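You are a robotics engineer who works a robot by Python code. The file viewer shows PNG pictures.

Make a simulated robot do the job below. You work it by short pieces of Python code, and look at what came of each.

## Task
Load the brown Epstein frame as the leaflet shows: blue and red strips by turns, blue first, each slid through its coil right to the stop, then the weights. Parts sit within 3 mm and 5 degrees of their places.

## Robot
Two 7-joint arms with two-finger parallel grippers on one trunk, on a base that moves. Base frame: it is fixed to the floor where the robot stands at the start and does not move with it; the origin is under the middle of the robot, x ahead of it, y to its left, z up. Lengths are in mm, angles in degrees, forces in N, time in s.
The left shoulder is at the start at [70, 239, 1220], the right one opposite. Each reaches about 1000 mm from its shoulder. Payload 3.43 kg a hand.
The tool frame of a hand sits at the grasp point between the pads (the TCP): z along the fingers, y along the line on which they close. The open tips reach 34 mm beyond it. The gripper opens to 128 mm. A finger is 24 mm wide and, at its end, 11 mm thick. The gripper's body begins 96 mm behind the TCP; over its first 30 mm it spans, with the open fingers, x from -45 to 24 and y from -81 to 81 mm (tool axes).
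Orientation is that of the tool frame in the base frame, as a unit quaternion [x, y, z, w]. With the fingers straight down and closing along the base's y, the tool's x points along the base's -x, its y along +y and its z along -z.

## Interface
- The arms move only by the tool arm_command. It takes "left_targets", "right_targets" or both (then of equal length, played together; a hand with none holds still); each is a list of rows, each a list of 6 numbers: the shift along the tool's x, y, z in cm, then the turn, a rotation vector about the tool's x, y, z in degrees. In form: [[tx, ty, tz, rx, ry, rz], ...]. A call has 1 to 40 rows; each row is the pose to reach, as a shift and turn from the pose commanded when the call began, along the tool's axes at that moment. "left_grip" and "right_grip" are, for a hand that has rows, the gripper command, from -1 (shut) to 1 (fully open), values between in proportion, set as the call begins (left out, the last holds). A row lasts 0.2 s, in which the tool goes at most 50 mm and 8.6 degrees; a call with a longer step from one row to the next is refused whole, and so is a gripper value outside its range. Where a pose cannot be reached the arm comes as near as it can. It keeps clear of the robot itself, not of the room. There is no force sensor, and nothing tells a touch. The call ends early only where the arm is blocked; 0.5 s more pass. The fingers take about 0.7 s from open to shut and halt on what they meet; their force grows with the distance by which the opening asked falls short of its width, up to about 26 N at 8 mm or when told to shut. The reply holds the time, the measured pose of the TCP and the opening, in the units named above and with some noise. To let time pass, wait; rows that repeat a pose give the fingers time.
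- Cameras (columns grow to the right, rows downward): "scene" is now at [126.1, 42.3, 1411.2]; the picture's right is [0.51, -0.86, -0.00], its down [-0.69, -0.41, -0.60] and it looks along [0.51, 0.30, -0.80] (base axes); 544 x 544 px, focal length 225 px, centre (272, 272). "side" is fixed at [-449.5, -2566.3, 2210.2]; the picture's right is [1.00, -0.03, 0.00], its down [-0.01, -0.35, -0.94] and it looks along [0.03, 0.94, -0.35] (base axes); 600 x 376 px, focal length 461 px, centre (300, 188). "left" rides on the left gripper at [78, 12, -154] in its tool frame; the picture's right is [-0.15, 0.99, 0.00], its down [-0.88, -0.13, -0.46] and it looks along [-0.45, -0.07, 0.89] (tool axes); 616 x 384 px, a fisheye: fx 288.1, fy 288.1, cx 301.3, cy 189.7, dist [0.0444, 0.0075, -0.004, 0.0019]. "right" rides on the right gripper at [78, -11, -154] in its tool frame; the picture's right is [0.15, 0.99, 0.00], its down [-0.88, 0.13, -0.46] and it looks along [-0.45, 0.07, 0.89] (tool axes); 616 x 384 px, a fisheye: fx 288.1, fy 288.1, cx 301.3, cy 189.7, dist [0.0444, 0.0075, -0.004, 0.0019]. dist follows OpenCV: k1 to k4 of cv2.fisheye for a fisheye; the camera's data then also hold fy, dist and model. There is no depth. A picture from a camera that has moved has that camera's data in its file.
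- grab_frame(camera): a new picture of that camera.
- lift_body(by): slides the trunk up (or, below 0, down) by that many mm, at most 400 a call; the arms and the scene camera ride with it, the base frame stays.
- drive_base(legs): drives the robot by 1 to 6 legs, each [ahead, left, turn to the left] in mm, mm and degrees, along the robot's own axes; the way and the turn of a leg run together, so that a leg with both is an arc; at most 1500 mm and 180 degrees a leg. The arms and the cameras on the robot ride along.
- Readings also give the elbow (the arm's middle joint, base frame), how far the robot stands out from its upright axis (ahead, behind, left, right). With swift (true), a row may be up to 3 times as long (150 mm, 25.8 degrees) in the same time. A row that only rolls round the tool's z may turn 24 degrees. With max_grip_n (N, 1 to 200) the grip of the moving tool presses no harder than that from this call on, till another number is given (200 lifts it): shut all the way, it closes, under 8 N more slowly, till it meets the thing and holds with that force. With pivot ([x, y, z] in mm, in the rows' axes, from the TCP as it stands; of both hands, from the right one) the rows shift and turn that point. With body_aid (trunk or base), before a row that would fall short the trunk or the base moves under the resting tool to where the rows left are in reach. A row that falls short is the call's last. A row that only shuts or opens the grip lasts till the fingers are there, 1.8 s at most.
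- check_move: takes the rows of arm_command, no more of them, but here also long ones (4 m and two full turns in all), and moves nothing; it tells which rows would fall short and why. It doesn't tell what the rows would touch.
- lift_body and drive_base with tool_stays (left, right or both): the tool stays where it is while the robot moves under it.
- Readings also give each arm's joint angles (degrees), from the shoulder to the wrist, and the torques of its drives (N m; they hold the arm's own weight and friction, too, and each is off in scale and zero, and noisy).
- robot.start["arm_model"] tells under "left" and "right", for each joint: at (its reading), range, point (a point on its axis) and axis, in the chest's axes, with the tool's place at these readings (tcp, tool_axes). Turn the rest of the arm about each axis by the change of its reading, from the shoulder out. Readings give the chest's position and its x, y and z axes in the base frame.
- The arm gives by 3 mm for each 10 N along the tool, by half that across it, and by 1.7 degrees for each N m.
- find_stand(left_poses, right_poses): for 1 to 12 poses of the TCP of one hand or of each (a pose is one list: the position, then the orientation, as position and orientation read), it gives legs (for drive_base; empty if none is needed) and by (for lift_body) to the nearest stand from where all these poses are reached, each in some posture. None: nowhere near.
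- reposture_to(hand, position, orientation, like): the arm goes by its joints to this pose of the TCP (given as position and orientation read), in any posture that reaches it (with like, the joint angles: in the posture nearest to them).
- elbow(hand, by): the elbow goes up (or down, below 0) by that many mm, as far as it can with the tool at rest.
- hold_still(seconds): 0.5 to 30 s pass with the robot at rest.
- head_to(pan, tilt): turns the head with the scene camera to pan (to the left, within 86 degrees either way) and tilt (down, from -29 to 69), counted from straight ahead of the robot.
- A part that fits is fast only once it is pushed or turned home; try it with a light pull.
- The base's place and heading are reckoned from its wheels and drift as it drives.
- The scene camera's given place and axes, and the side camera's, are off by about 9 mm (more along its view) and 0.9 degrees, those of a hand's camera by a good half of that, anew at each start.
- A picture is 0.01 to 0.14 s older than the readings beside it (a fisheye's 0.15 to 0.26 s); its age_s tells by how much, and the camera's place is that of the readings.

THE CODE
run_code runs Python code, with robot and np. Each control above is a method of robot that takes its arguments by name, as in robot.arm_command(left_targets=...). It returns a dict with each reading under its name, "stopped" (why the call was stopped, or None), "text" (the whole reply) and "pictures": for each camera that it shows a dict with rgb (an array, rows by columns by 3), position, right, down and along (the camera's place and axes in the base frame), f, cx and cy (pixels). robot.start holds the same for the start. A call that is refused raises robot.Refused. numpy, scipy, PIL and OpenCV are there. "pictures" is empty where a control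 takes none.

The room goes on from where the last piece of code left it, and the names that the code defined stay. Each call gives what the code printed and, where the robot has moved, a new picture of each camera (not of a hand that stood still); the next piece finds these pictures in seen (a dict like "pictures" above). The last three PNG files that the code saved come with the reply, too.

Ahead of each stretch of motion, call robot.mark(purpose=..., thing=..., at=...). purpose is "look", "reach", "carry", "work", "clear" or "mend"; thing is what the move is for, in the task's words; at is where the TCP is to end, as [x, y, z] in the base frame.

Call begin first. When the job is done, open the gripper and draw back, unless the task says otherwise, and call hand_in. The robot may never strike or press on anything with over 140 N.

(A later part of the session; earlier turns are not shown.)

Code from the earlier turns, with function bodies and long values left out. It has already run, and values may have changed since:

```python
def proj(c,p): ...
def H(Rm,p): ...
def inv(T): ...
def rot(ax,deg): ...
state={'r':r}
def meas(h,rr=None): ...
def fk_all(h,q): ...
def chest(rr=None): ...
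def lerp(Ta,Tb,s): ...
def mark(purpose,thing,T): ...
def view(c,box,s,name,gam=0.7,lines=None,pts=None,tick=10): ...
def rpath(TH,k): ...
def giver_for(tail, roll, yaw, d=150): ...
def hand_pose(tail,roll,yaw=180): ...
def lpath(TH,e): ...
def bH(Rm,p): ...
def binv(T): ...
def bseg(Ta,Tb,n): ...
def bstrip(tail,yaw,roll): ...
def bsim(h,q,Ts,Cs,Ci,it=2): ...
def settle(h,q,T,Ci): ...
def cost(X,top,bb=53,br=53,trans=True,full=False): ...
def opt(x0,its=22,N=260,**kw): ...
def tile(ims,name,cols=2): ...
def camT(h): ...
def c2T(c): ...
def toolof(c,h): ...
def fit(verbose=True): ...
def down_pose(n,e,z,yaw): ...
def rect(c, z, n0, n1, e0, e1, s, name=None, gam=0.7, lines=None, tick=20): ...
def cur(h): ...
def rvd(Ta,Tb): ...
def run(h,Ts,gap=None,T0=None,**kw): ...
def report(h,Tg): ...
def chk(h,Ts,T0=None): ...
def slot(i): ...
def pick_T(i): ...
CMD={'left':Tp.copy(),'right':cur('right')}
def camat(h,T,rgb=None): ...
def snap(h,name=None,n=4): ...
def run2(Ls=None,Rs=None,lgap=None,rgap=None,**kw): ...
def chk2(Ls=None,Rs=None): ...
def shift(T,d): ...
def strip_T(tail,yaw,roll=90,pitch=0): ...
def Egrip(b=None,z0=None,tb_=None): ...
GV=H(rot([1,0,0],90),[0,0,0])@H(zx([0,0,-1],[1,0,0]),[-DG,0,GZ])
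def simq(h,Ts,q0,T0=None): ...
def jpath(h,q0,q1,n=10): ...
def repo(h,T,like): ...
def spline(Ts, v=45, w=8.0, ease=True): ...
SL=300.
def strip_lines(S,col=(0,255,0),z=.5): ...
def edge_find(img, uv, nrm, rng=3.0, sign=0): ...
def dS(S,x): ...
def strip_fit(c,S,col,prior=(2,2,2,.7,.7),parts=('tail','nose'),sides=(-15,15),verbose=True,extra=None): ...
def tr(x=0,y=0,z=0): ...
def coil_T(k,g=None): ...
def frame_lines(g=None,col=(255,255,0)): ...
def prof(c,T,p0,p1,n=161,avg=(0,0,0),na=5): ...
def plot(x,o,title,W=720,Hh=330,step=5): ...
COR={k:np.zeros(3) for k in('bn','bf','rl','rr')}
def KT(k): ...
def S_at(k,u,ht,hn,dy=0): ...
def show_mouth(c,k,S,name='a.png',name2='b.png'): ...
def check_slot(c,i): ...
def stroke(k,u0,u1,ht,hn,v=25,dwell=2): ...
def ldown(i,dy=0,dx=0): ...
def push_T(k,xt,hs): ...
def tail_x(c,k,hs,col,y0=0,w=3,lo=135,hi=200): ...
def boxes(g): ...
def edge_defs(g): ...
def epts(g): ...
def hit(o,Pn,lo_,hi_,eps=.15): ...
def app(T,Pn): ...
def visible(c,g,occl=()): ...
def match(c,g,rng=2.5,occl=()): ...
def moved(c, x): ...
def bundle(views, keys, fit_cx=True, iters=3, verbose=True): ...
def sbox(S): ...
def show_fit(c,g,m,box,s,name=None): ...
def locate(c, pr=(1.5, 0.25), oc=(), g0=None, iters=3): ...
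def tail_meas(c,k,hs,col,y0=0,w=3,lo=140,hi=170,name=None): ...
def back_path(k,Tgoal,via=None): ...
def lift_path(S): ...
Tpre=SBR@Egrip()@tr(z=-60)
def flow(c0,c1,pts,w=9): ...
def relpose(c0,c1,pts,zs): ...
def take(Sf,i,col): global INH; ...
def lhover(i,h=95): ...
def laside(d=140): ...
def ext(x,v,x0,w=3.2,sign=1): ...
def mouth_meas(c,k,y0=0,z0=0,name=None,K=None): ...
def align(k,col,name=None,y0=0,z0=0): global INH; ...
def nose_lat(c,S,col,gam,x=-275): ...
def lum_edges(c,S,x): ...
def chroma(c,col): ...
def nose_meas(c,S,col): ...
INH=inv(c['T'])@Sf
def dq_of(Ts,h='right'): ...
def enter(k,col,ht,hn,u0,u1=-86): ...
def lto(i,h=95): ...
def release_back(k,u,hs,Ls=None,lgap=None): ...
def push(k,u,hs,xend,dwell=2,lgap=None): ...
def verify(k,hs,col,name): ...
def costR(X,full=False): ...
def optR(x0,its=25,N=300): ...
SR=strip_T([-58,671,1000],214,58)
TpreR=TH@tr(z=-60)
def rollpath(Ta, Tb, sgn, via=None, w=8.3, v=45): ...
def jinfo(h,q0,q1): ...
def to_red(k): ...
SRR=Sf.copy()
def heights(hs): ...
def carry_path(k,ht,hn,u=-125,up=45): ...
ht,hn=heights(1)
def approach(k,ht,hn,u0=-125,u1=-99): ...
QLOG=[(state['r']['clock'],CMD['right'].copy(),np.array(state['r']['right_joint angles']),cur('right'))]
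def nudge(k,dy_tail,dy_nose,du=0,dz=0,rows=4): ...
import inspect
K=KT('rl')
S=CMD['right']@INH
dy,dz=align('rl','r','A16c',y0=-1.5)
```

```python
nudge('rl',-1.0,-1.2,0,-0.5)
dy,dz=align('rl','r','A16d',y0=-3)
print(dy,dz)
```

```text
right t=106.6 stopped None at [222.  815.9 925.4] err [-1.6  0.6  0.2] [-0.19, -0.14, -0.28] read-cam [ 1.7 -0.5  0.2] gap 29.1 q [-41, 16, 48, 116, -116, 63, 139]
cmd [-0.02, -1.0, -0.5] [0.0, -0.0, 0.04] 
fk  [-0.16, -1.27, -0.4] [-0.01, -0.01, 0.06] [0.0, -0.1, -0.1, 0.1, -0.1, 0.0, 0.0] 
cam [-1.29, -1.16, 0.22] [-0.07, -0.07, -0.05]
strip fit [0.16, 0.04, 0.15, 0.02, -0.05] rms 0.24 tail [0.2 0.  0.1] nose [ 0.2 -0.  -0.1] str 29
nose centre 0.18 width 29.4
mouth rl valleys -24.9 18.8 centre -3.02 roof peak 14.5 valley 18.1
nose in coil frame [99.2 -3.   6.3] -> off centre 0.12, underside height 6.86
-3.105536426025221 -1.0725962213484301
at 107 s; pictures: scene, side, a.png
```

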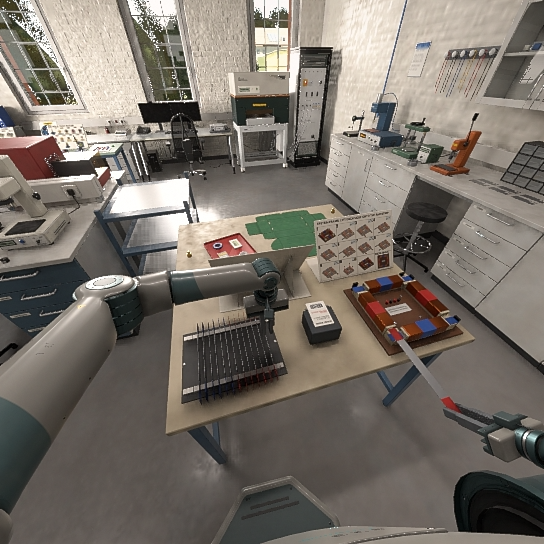

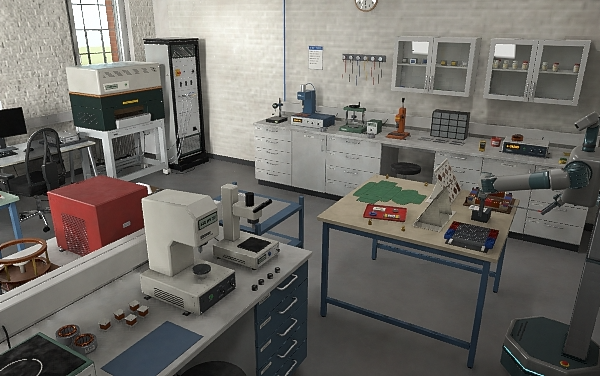

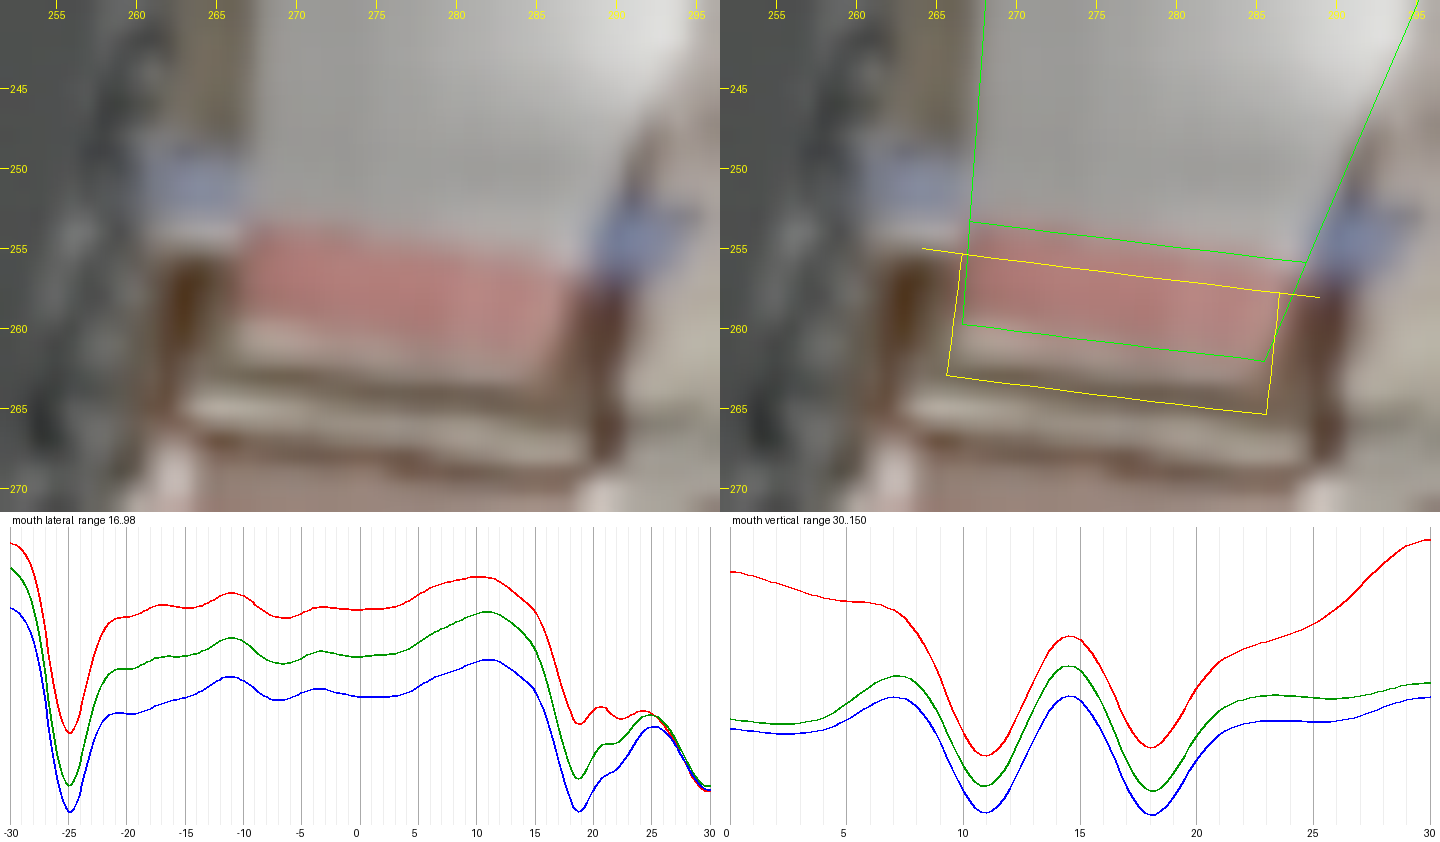

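```python
def cur_u(k):
    K=KT(k);S=CMD['right']@INH;return -(inv(K)@S@[-SL,0,0,1])[0]
def enter2(k,col,u1=-86):
    K=KT(k);d=u1-cur_u(k);T0=CMD['right']
    Rs=[shift(T0,-K[:3,0]*d*f) for f in(.33,.67,1,1,1)];run2(Rs=Rs)
    c=snap('right','E');c['gap']=29;S0=CMD['right']@INH
    Sf=strip_fit(c,S0,col,parts=('tail',),prior=(2,1,1,.3,.3));slip=(inv(S0)@Sf)[0,3]
    lag=((cur('right')[:3,3]+meas('right')[:3,3])/2-CMD['right'][:3,3])@K[:3,0]
    yc,zc,ims=mouth_meas(c,k);print('slip %.1f lag %.1f'%(slip,lag),state['r']['right_joint torques'])
    u,v=proj(c,(K@[95,0,6,1])[:3]);view(c,(int(u)-22,int(v)-20,int(u)+23,int(v)+12),16,'b.png',.55,tick=5)
    return abs(slip)<1.2 and lag<2.5
def stroke2(k,u1,ht,hn,v=25,dwell=2):
    # from the present command, blending into the nominal line
    u0=cur_u(k);K=KT(k);T0=CMD['right']
    n=int(np.ceil((u1-u0)/v))+1;w=np.ones(n);w[0]=w[-1]=.5;fs=np.cumsum(w)/w.sum()
    Rs=[lerp(shift(T0,-K[:3,0]*f*(u1-u0)),S_at(k,u0+f*(u1-u0),ht,hn)@inv(INH),min(1,f*1.5)) for f in fs]
    return Rs+[Rs[-1]]*dwell
COR['rl'][1]+=-2.4;COR['rl'][2]+=-0.8
print(COR,cur_u('rl'))
ok=enter2('rl','r');print(ok)
```

```text
{'bn': array([-3. , -0.1,  0.1]), 'bf': array([-3. ,  1.3, -0.4]), 'rl': array([-2. ,  2. , -0.1]), 'rr': array([-2.,  2.,  0.])} -99.23549407088285
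right t=107.7 stopped None at [210.6 813.5 925.3] err [ 0.2 -2.   0.1] [-0.23, -0.11, -0.32] read-cam [1.6 0.1 0.3] gap 29.1 q [-40, 17, 47, 117, -118, 64, 141]
strip fit [0.21, -0.03, -0.35, -0.05, 0.53] rms 0.22 tail [ 0.2 -0.  -0.3] nose [0.2 0.3 2.4] str 23
mouth rl valleys -20.7 21.8 centre 0.57 roof peak 15.4 valley 18.7
slip 0.2 lag 1.1 [-7.98, 8.22, 7.77, 9.06, 0.32, -1.14, -0.24]
True
at 108 s; pictures: scene, right, side, b.png
```

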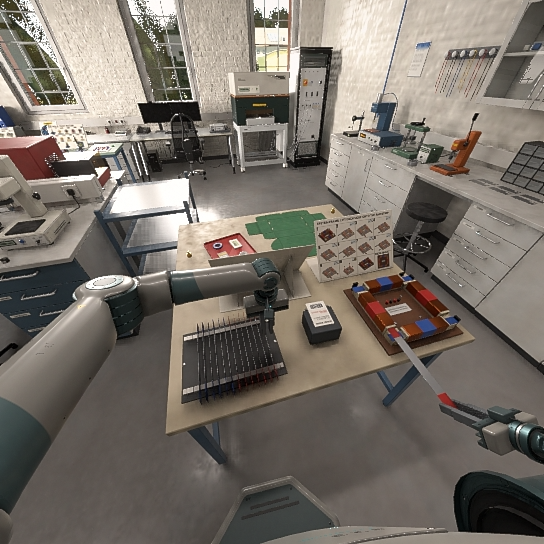

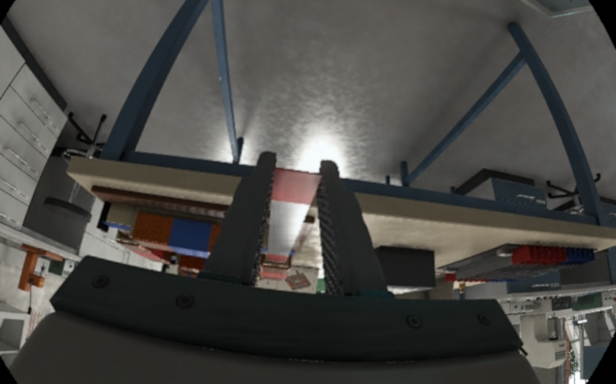

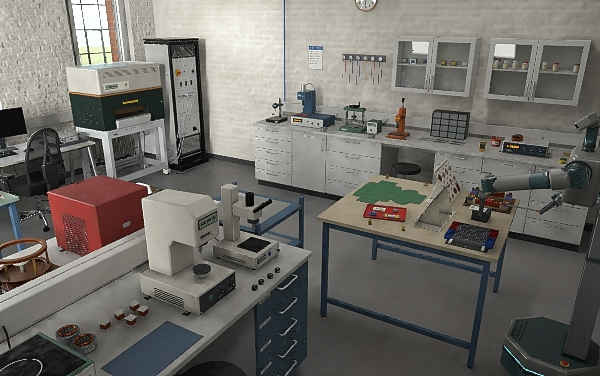

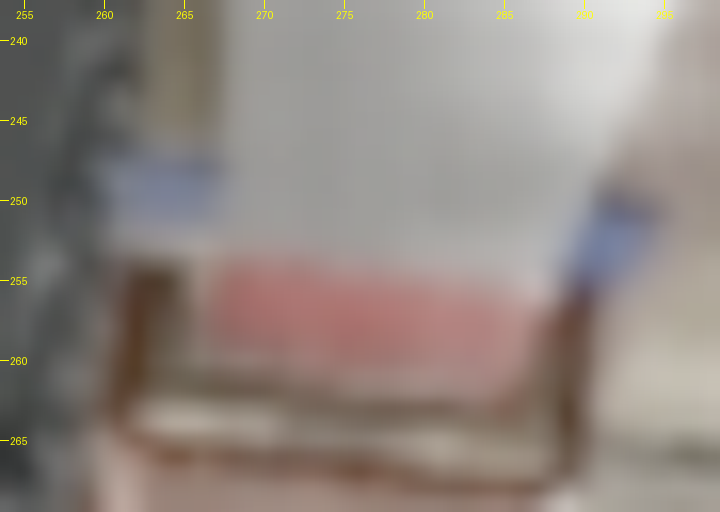

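```python
Rs=stroke2('rl',118,ht,hn)
t=chk2(None,Rs);print(t[:300]);assert 'short' not in t
run2(Rs=Rs)
c=snap('right','S16');c['gap']=29
S0=CMD['right']@INH
Sf=strip_fit(c,S0,'r',parts=('tail',),prior=(2,1,1,.3,.3));print('slip',(inv(S0)@Sf)[:3,3])
cc,xd=locate(c,oc=(sbox(S0),));print(xd)
Sl=cc['T']@inv(c['T'])@Sf if 'T' in cc else None
print(list(cc.keys()))
print(state['r']['right_joint torques'])
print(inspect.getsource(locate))
view(cc,(200,100,400,300),5,'a.png',.55,lines=frame_lines())
```

```text
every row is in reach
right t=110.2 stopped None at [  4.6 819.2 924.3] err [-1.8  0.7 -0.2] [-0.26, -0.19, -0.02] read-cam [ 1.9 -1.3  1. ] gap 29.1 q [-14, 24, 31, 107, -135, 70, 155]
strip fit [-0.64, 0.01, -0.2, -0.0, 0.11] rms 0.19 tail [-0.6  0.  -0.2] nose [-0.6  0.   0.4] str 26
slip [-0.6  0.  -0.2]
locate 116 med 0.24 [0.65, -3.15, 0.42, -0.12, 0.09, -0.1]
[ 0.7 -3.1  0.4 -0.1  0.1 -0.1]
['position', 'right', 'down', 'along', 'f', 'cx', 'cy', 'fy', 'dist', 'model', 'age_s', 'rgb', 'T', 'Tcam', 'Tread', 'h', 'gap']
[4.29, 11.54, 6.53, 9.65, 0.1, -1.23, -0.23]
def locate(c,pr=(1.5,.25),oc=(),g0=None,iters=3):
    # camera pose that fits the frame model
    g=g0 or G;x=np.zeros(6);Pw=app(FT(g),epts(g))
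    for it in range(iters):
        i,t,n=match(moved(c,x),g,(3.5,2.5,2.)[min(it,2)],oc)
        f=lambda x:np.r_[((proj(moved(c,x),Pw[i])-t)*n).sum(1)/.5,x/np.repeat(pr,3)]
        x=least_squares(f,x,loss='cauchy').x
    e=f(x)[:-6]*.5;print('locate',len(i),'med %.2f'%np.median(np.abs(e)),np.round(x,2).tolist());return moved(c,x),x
at 110 s; pictures: scene, right, side, a.png
```

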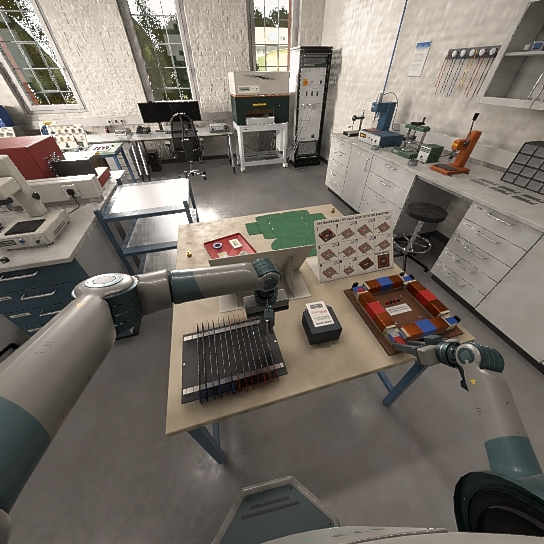

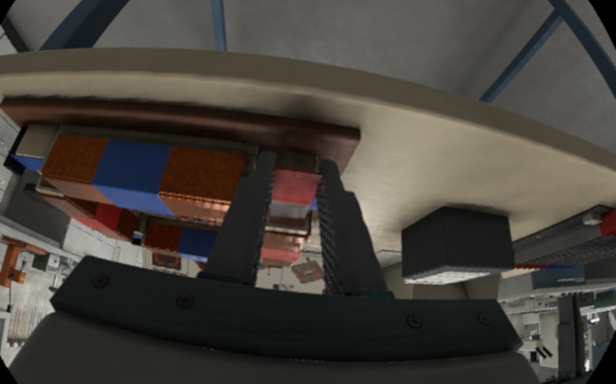

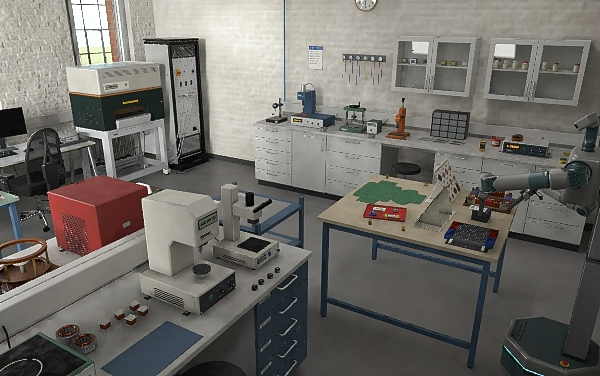

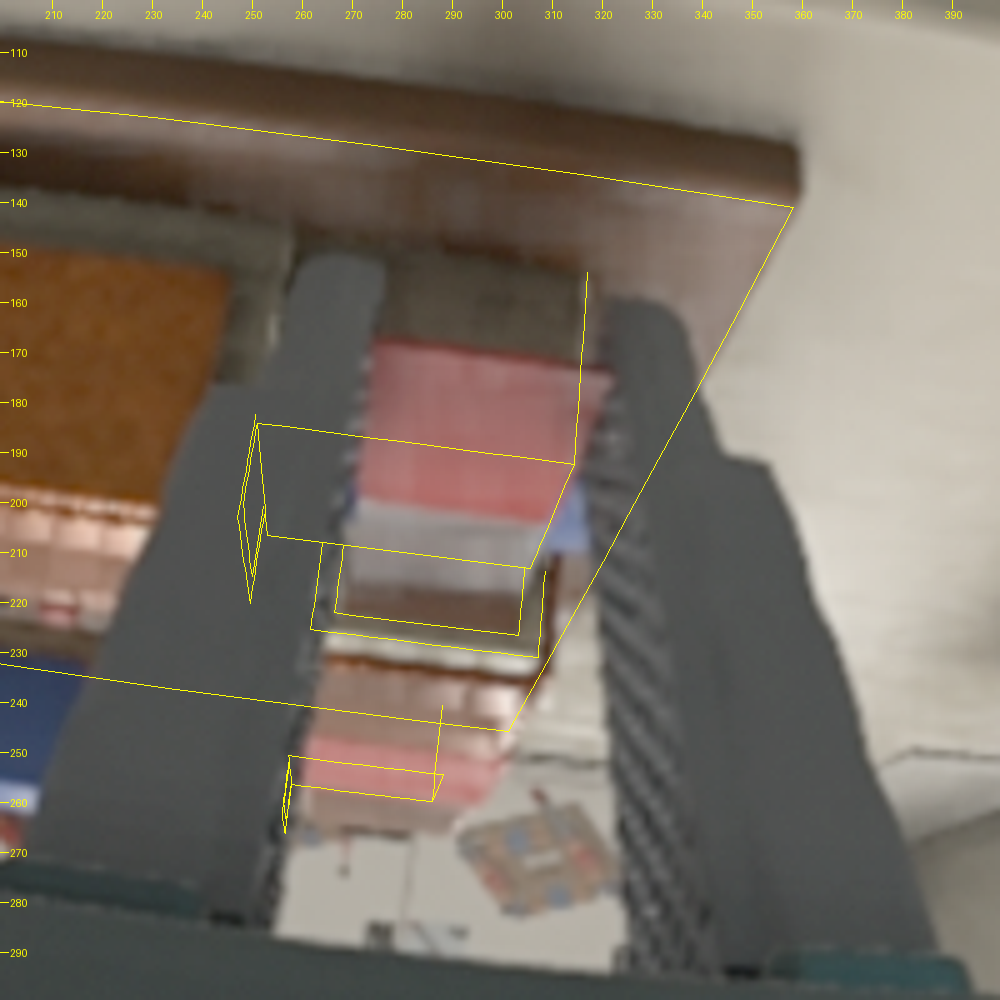

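```python
COR['rl'][0]=-0.5
u=cur_u('rl');print(u)
cl=snap('left');print(check_slot(cl,15))
Ls=ldown(15);print(len(Ls),chk2(Ls)[:100])
```

```text
119.49040005082205
slot 15 top edge y [0.5 0.5 0.5] expected lean -1.0 paint edge 1.2
(np.float64(0.48133584341977426), np.float64(1.25))
5 every row is in reach
at 110 s; pictures: scene, side
```

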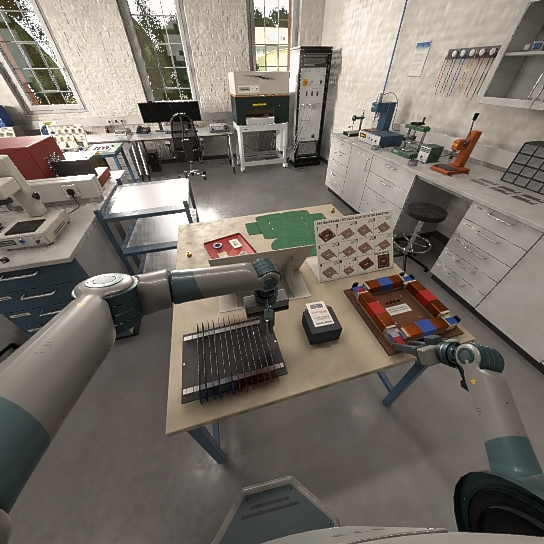

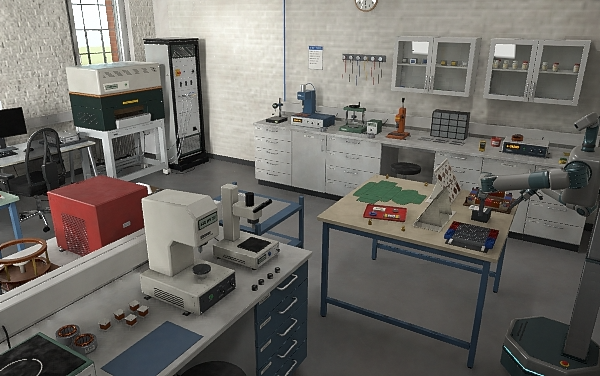

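```python
hs=1;k='rl'
mark('work','red strip 16 to its stop',push_T(k,144,hs))
release_back(k,u,hs,Ls=ldown(15))
push(k,u,hs,144,lgap=0)
print('left gap',state['r']['left_finger_gap'])
xe=verify(k,hs,'r','V16')
```

```text
left t=111.7 stopped None at [-158.1  359.9  912.4] err [ 1.1 -0.3  2.4] [0.05, -0.02, 0.04] read-cam [-0.7 -0.5  0.1] gap 12.1 q [67, 3, -100, 72, 70, -73, 79]
right t=111.7 stopped None at [ 35.  818.  934.5] err [-1.1  0.   0.5] [-0.29, 0.34, -0.03] read-cam [ 2.4 -0.4  0.5] gap 40.9 q [-18, 24, 34, 111, -133, 70, 154]
left t=113.9 stopped None at [-158.8  360.4  912. ] err [0.4 0.2 2. ] [0.24, 0.13, -0.02] read-cam [ 0.2 -0.6  0.7] gap 0.0 q [67, 3, -100, 72, 70, -73, 79]
right t=113.9 stopped None at [ -1.6 819.2 934.5] err [3.8 0.5 0.5] [0.03, -0.25, 0.07] read-cam [-0.8 -0.7  0.1] gap 12.2 q [-13, 25, 30, 108, -136, 72, 156]
left gap 0.0
locate 148 med 0.25 [2.67, -2.93, 0.47, 0.05, 0.27, -0.02]
TAIL rl 149.5 torques [7.8, 12.08, 4.97, 9.39, 0.23, -2.0, -0.14]
at 114 s; pictures: scene, right, left, side, b.png, a.png
```

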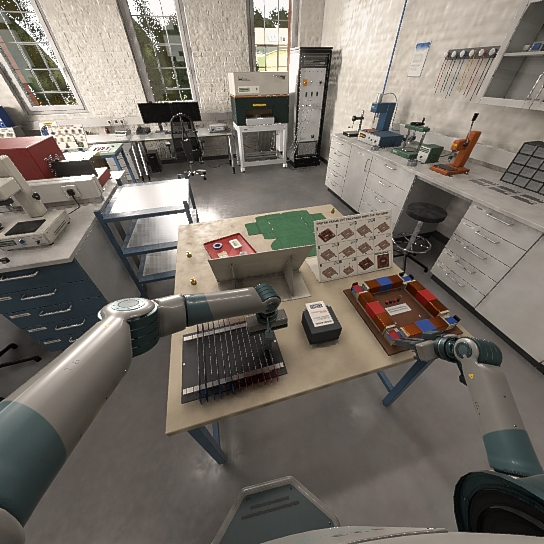

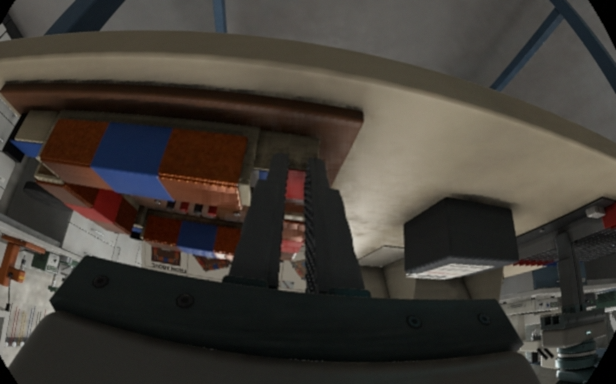

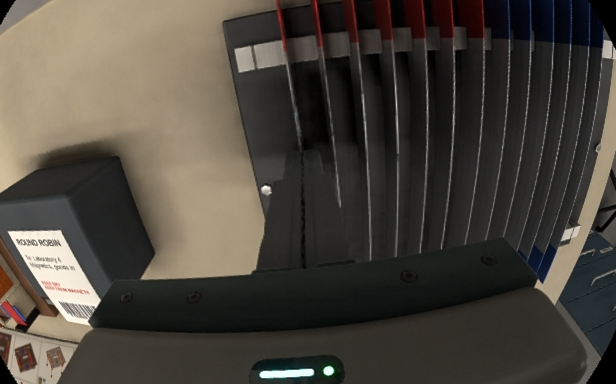

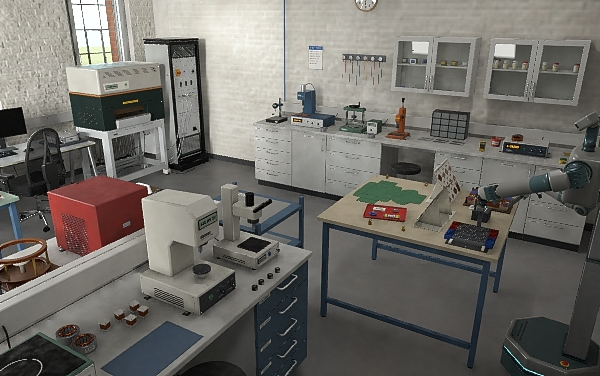

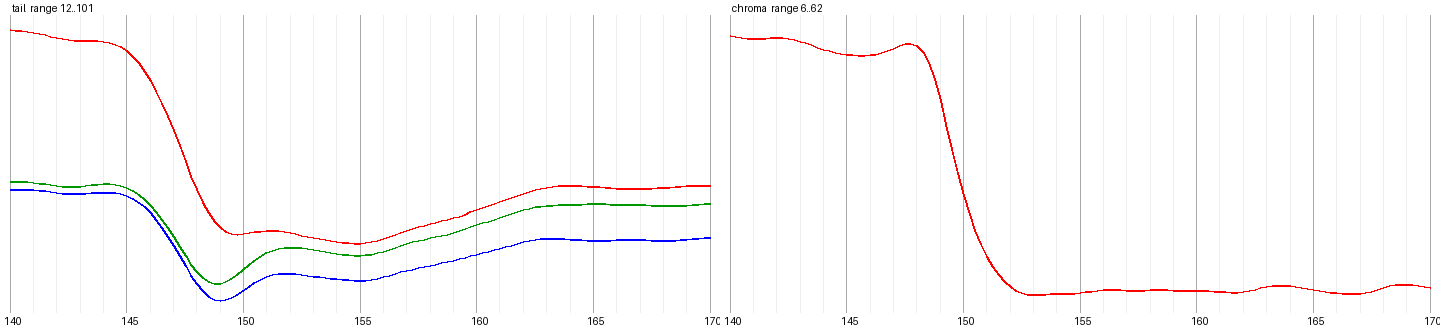

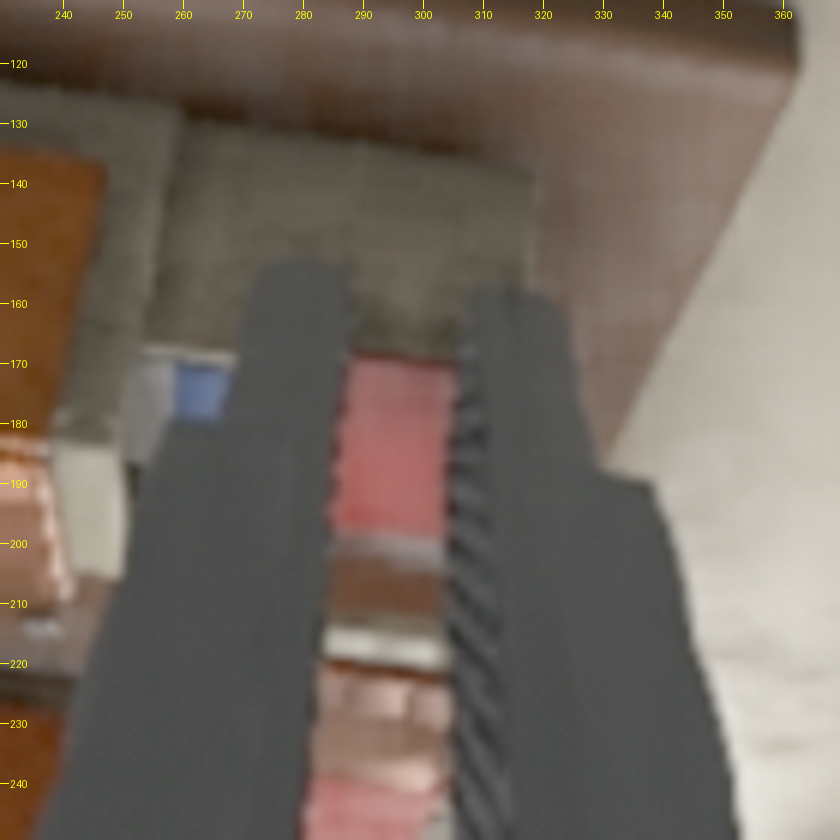

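```python
print(TpreR[:3,3],Tpre[:3,3],CMD['right'][:3,3],(SR@GV)[:3,3])
Rs=back_path('rl',TpreR);Ls=lift_path(SR)
print(len(Rs),len(Ls));print(np.round([T[:3,3] for T in Rs]))
print(chk2(Ls,Rs)[:400])
```

```text
[ -46.1  718.8 1052.8] [ -42.7  254.2 1072.4] [ -5.4 818.7 934. ] [-152.5  578.6 1014.8]
10 11
[[  12.  818.  944.]
 [  38.  818.  974.]
 [  62.  816. 1007.]
 [  47.  801. 1016.]
 [  30.  786. 1023.]
 [  13.  771. 1029.]
 [  -4.  756. 1036.]
 [ -21.  741. 1043.]
 [ -38.  726. 1049.]
 [ -46.  719. 1053.]]
every row is in reach
at 114 s; pictures: scene, side
```

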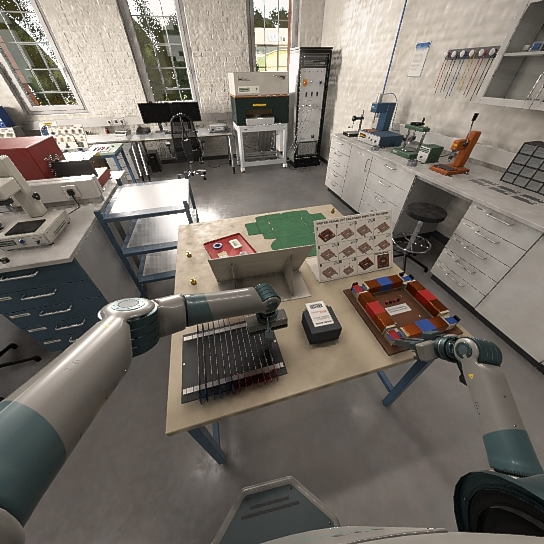

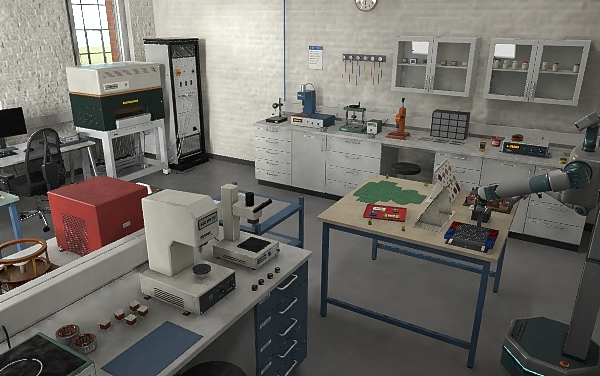

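```python
def sweep(Ls,GVi=None):
    out=[]
    for T in Ls:
        S=T@inv(GV);P=app(S,np.array([[x,y,0] for x in np.linspace(0,-300,31) for y in(-15,15)],float))
        m=(P[:,0]<-110)&(P[:,0]>-280)&(P[:,1]>505)&(P[:,1]<655)
        out.append([*P[0].round(),*P[-1].round(),P[:,2].min().round(),P[m,2].min().round() if m.any() else 0])
    return np.array(out)
print(sweep(Ls));print(simq('right',Rs,state['r']['right_joint angles']))
```

```text
[[ -29.  358.  919. -329.  363.  889.  889.    0.]
 [ -29.  365.  959. -329.  367.  932.  929.    0.]
 [ -29.  400.  975. -330.  386.  956.  945.    0.]
 [ -30.  435.  991. -330.  404.  979.  962.    0.]
 [ -32.  471.  996. -329.  421.  991.  969.    0.]
 [ -34.  507.  996. -327.  438.  993.  969.    0.]
 [ -37.  542.  996. -325.  455.  995.  972.  978.]
 [ -40.  577.  998. -323.  471.  995.  976.  980.]
 [ -44.  611. 1001. -320.  488.  995.  981.  984.]
 [ -49.  644. 1005. -316.  505.  993.  988.  989.]
 [ -51.  660. 1008. -314.  514.  992.  992.  992.]]
(array([  8.,  39.,  17.,  93., -94., 101., 154.]), 11, np.float64(0.0), array([ 322.,  764., 1114.]))
at 114 s; pictures: none, as the robot has not moved
```

```python
mark('reach','tail of red strip 15',SR@Egrip())
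Ls2=Ls+[Ls[-1]]*2
run2(Ls2,Rs,rgap=48)
c=snap('right','H15');c['gap']=48
Sf=strip_fit(c,SRR,'r',prior=(3,4,3,1,.7));Sf=strip_fit(c,Sf,'r',prior=(3,4,3,1,.7))
print((inv(SRR)@Sf)[:3,3],rvd(SRR,Sf))
view(c,(200,60,400,290),4,'a.png',.6,lines=strip_lines(Sf))
```

```text
left t=116.8 stopped None at [-153.5  576.8 1014.6] err [-1.  -1.8 -0.2] [0.07, -0.28, 0.24] read-cam [0.1 0.9 1.5] gap 0.0 q [47, -2, -80, 84, 9, -45, 134]
right t=116.8 stopped None at [ -46.3  719.  1053.9] err [-0.2  0.2  1.1] [-0.15, -0.05, 0.01] read-cam [-0.9 -0.  -1.2] gap 48.2 q [6, 41, 17, 94, -92, 99, 154]
strip fit [0.52, 2.77, 0.03, -0.26, -0.22] rms 0.10 tail [0.5 2.8 0. ] nose [ 0.5  4.2 -1.1] str 47
strip fit [0.23, 0.01, 0.14, -0.0, -0.02] rms 0.10 tail [0.2 0.  0.1] nose [0.2 0.  0. ] str 47
[0.7 2.8 0.2] [ 0.2 -0.3 -0.1]
at 117 s; pictures: scene, right, left, side, a.png
```

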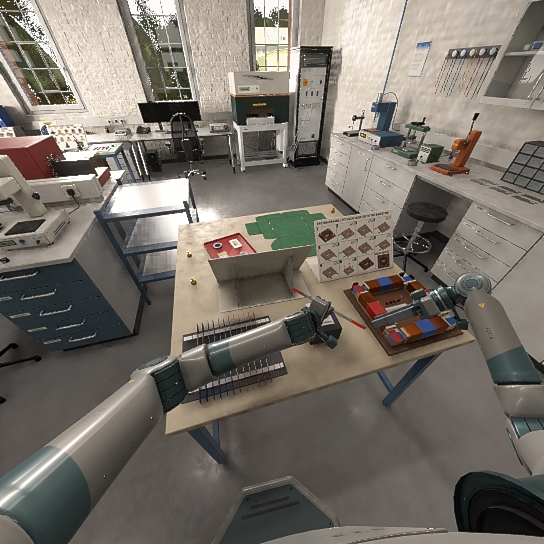

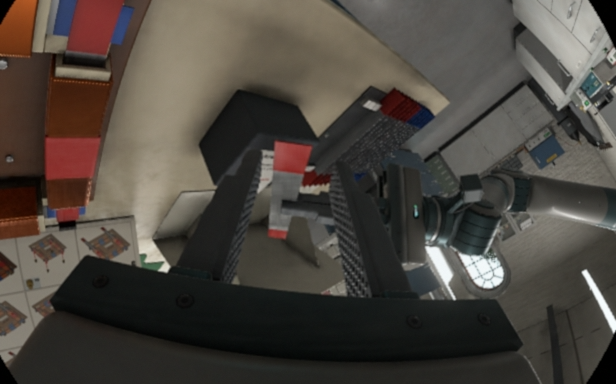

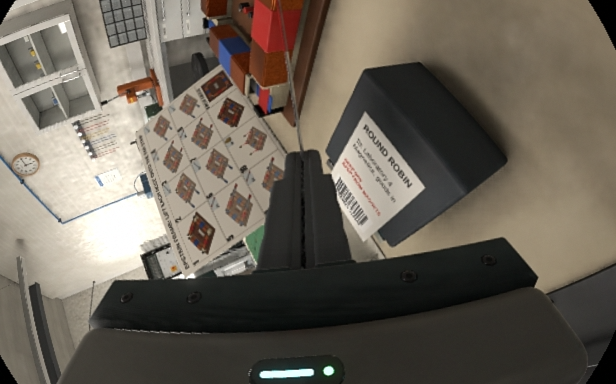

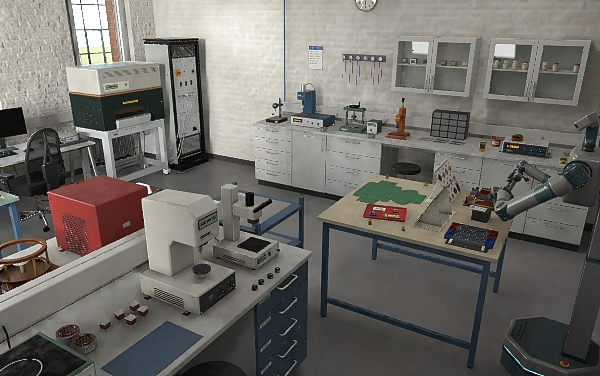

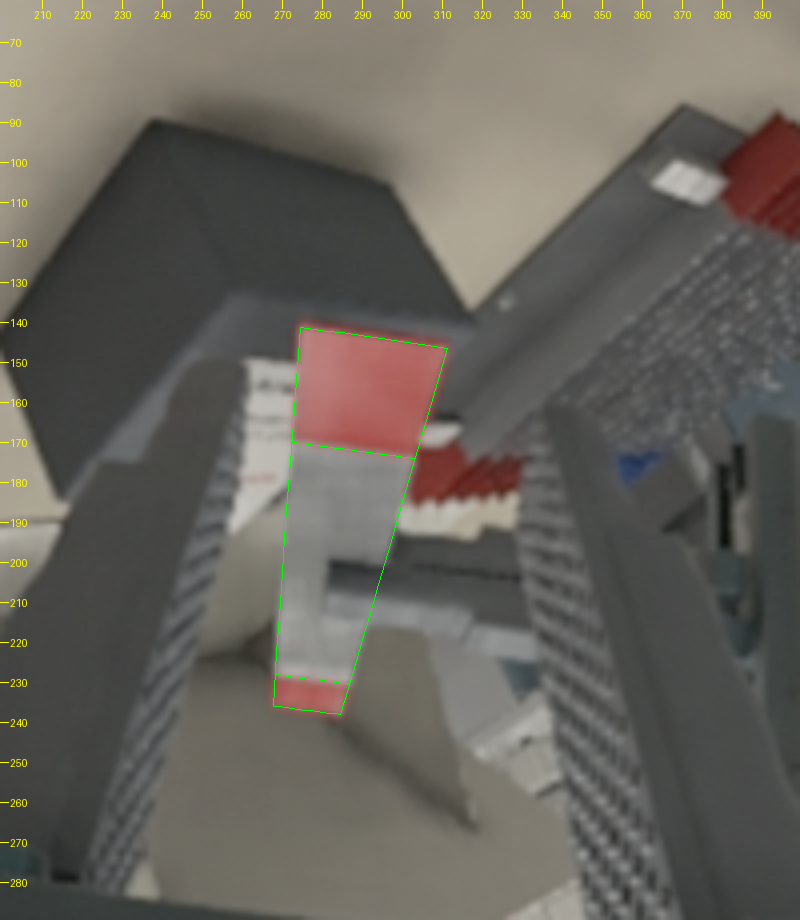

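```python
c,S=take(Sf,15,'r')
k='rr';hs=1;ht,hn=heights(hs)
COR['rr']=np.array([-0.5,2.0,0.])
Rs=carry_path(k,ht,hn,up=55);Ls=[CMD['left']]*1+lto(3)
print(len(Rs),len(Ls));print(chk2(Ls,Rs)[:500]);print(simq('right',Rs,state['r']['right_joint angles']))
print(np.round([np.r_[(T@INH)[:3,3],(T@INH@[-SL,0,0,1])[:3]] for T in Rs]))
print(np.round([T[:3,3] for T in Ls]))
```

```text
right t=117.9 stopped None at [ -66.7  681.2 1011.4] err [ 0.3  1.4 -1.3] [-0.12, 0.15, -0.25] read-cam [ 1.  -0.7  1. ] gap 48.2 q [7, 37, 12, 93, -97, 95, 153]
right t=118.9 stopped None at [ -66.4  681.4 1011. ] err [ 0.6  1.6 -1.7] [-0.19, 0.1, -0.25] read-cam [ 1.  -0.8  0.9] gap 29.0 q [7, 37, 12, 93, -97, 95, 153]
left t=119.5 stopped None at [-153.4  577.3 1014.3] err [-0.9 -1.3 -0.6] [-0.01, -0.3, 0.27] read-cam [-0.1  1.1  1.5] gap 12.0 q [47, -2, -80, 84, 9, -46, 134]
strip fit [-0.56, -0.1, 1.47, 0.22, -0.28] rms 0.15 tail [-0.6 -0.1  1.5] nose [-0.6 -1.2  0. ] str 38
20 13
every row is in reach
(array([ -28.,   38.,   60.,   70., -102.,   73.,  111.]), 20, np.float64(0.0), array([ 529.,  748., 1139.]))
[[ -73.  689.  990. -320.  519.  986.]
 [ -49.  722.  984. -303.  563.  977.]
 [ -17.  753.  982. -280.  607.  972.]
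 [  14.  783.  980. -255.  651.  968.]
 [  46.  814.  979. -230.  696.  965.]
 [  77.  844.  977. -204.  741.  963.]
 [ 109.  875.  976. -177.  786.  961.]
 [ 141.  905.  974. -150.  832.  961.]
 [ 172.  936.  972. -122.  878.  961.]
 [ 204.  966.  971.  -93.  924.  961.]
 [ 236.  997.  969.  -63.  970.  963.]
 [ 268. 1028.  968.  -32. 1016.  965.]
 [ 300. 1059.  966.   -0. 1061.  968.]
 [ 295. 1064.  926.   -5. 1069.  928.]
 [ 281. 1064.  911.  -19. 1069.  914.]
 [ 270. 1064.  911.  -30. 1069.  914.]
 [ 261. 1064.  911.  -39. 1069.  914.]
 [ 257. 1064.  911.  -43. 1069.  914.]
 [ 257. 1064.  911.  -43. 1069.  914.]
 [ 257. 1064.  911.  -43. 1069.  914.]]
[[-152.  579. 1015.]
 [-153.  557. 1014.]
 [-154.  514. 1013.]
 [-155.  472. 1013.]
 [-156.  429. 1012.]
 [-157.  386. 1011.]
 [-158.  343. 1010.]
 [-159.  301. 1009.]
 [-160.  258. 1008.]
 [-161.  215. 1007.]
 [-162.  172. 1006.]
 [-163.  130. 1005.]
 [-164.  108. 1005.]]
at 120 s; pictures: scene, right, left, side
```

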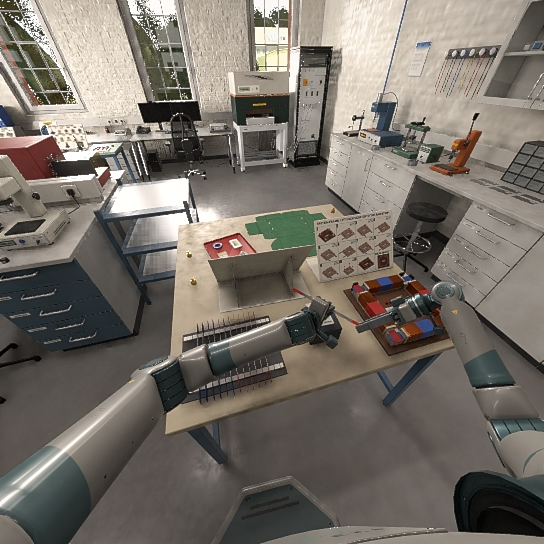

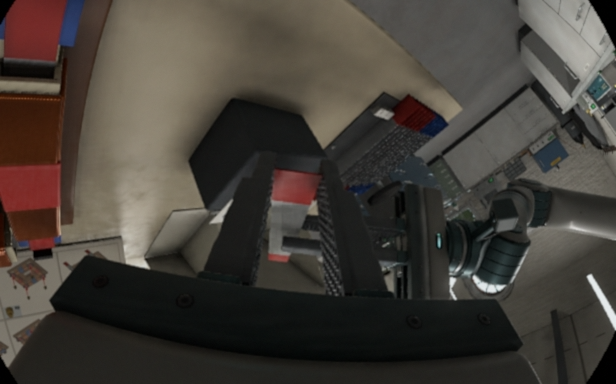

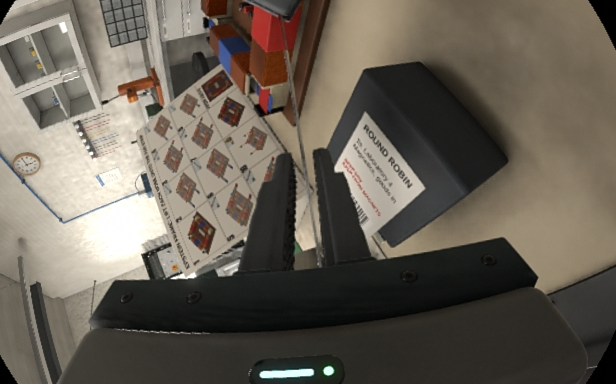

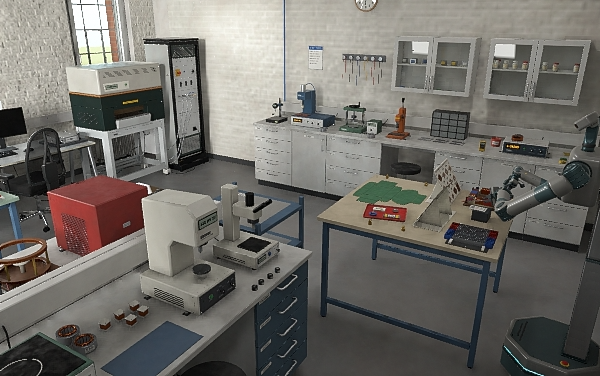

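```python
mark('carry','red strip 15 into the right coil',S_at(k,118,ht,hn)@inv(INH))
run2(Ls,Rs)
dy,dz=align(k,'r','A15a');print(dy,dz)
cl=snap('left','L3');print(check_slot(cl,3))
```

```text
left t=123.6 stopped None at [-166.4  107.8 1005.8] err [-2.8 -0.4  0.8] [0.11, -0.02, 0.29] read-cam [-0.7 -0.8  1.7] gap 12.0 q [78, 37, -104, 104, 76, -72, 75]
right t=123.6 stopped None at [ 256.7 1064.4  923.1] err [-0.4  0.1 -1.7] [-0.1, -0.18, 0.1] read-cam [ 1.7 -0.2  1. ] gap 29.0 q [-27, 38, 61, 69, -102, 73, 110]
strip fit [-0.69, 0.05, -0.24, 0.06, -0.0] rms 0.15 tail [-0.7  0.  -0.2] nose [-0.7 -0.3 -0.3] str 28
nose centre -0.47 width 29.0
mouth rr valleys -22.3 24.2 centre 0.93 roof peak 16.6 valley 20.1
nose in coil frame [124.3  -0.3   6.2] -> off centre -1.44, underside height 4.80
1.1604722661811882 0.948883077950569
slot 3 top edge y [2.6 2.9 3. ] expected lean 1.9 paint edge 1.8
(np.float64(2.8461035830859394), np.float64(1.75))
at 124 s; pictures: scene, right, left, side, a.png
```

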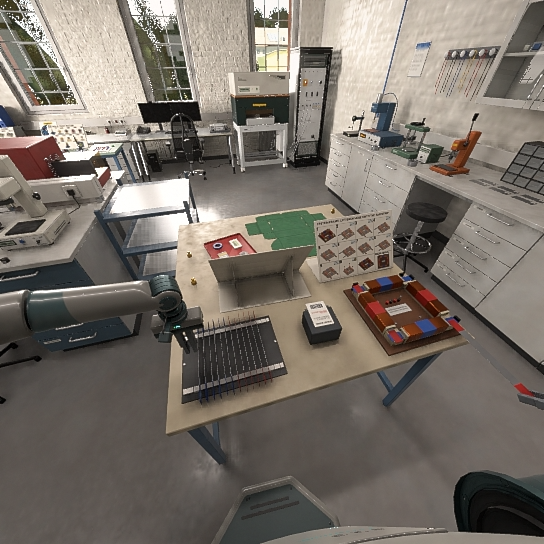

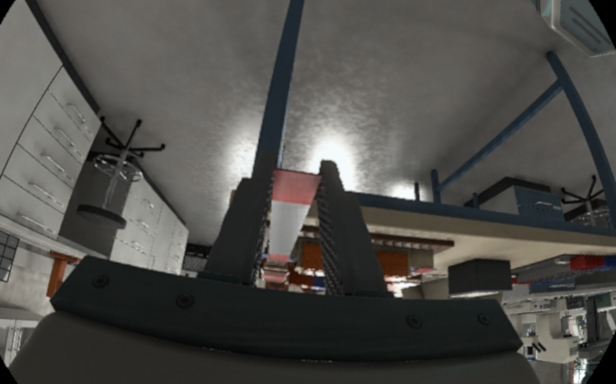

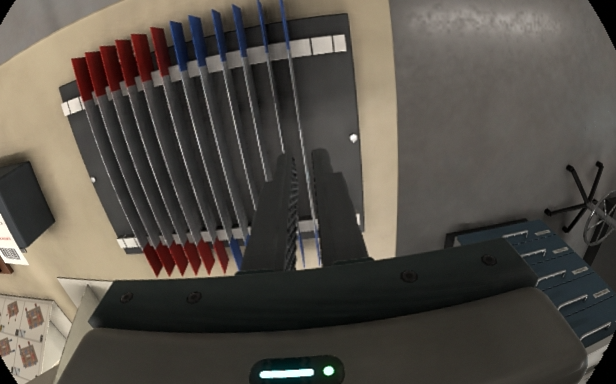

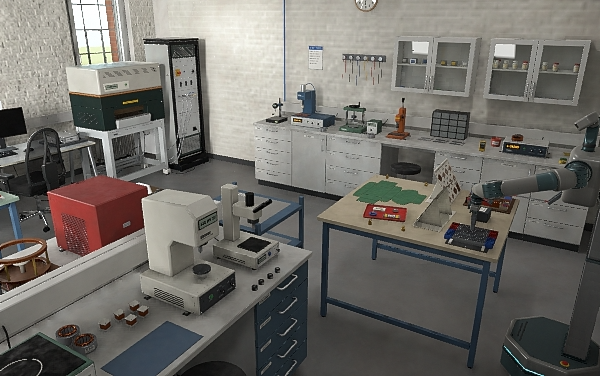

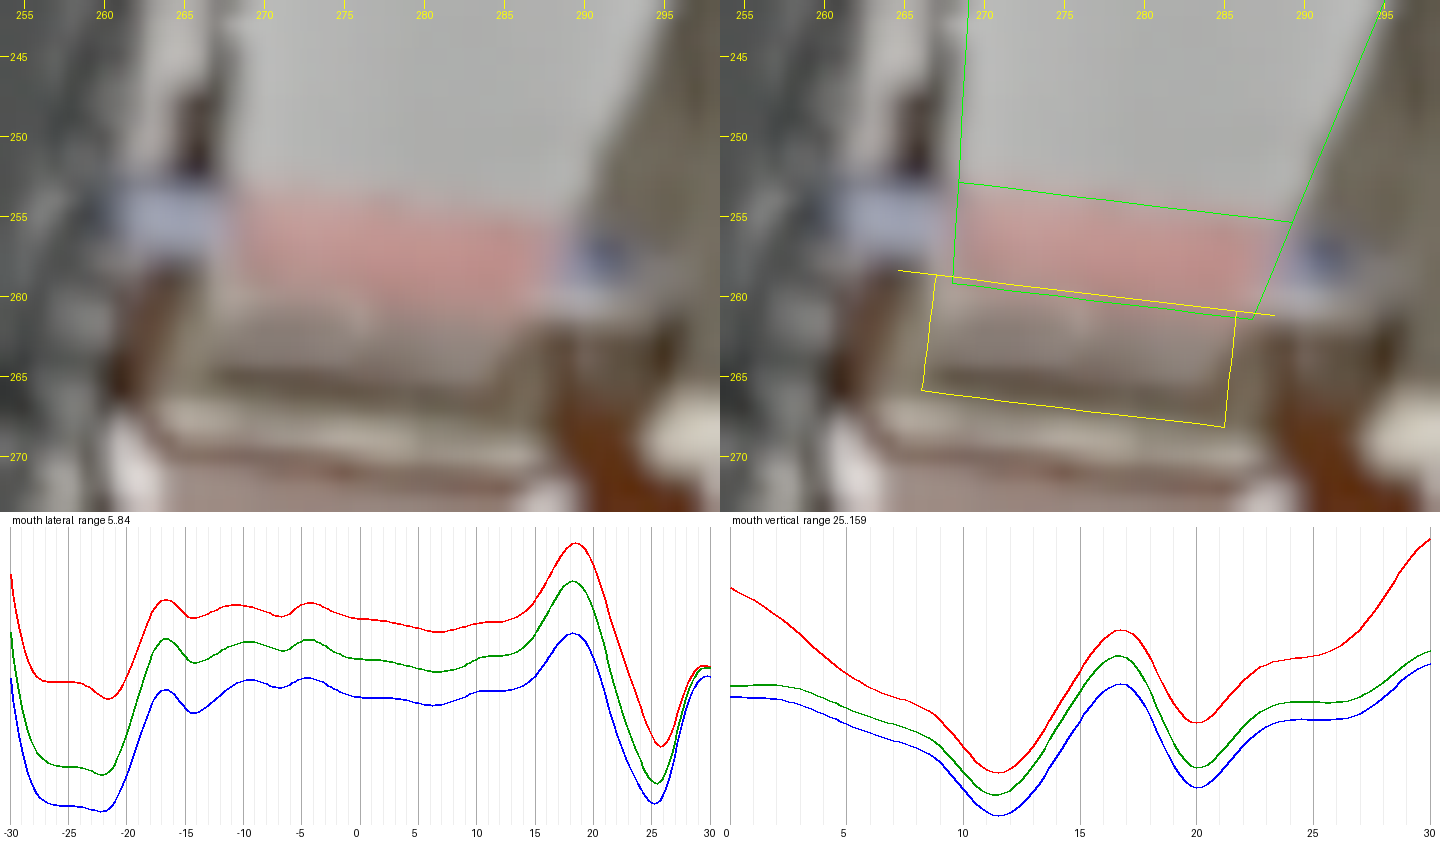

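```python
COR[k][1]+=1.1;COR[k][2]+=0.9
approach(k,ht,hn)
dy,dz=align(k,'r','A15b');print(dy,dz)
```

```text
right t=124.9 stopped None at [ 233.  1066.8  925.3] err [ 1.1  1.  -0.6] [-0.01, -0.18, 0.19] read-cam [-0.5 -1.2  0.8] gap 29.0 q [-25, 39, 58, 69, -103, 72, 112]
strip fit [-0.35, 0.0, -0.15, -0.01, 0.03] rms 0.14 tail [-0.4  0.  -0.2] nose [-0.4  0.  -0. ] str 32
nose centre 0.05 width 29.6
mouth rr valleys -22.2 23.6 centre 0.73 roof peak 15.2 valley 18.6
nose in coil frame [98.7  0.   6.5] -> off centre -0.67, underside height 6.48
0.7064022528447985 -0.49490808628419813
at 125 s; pictures: scene, right, side, a.png
```

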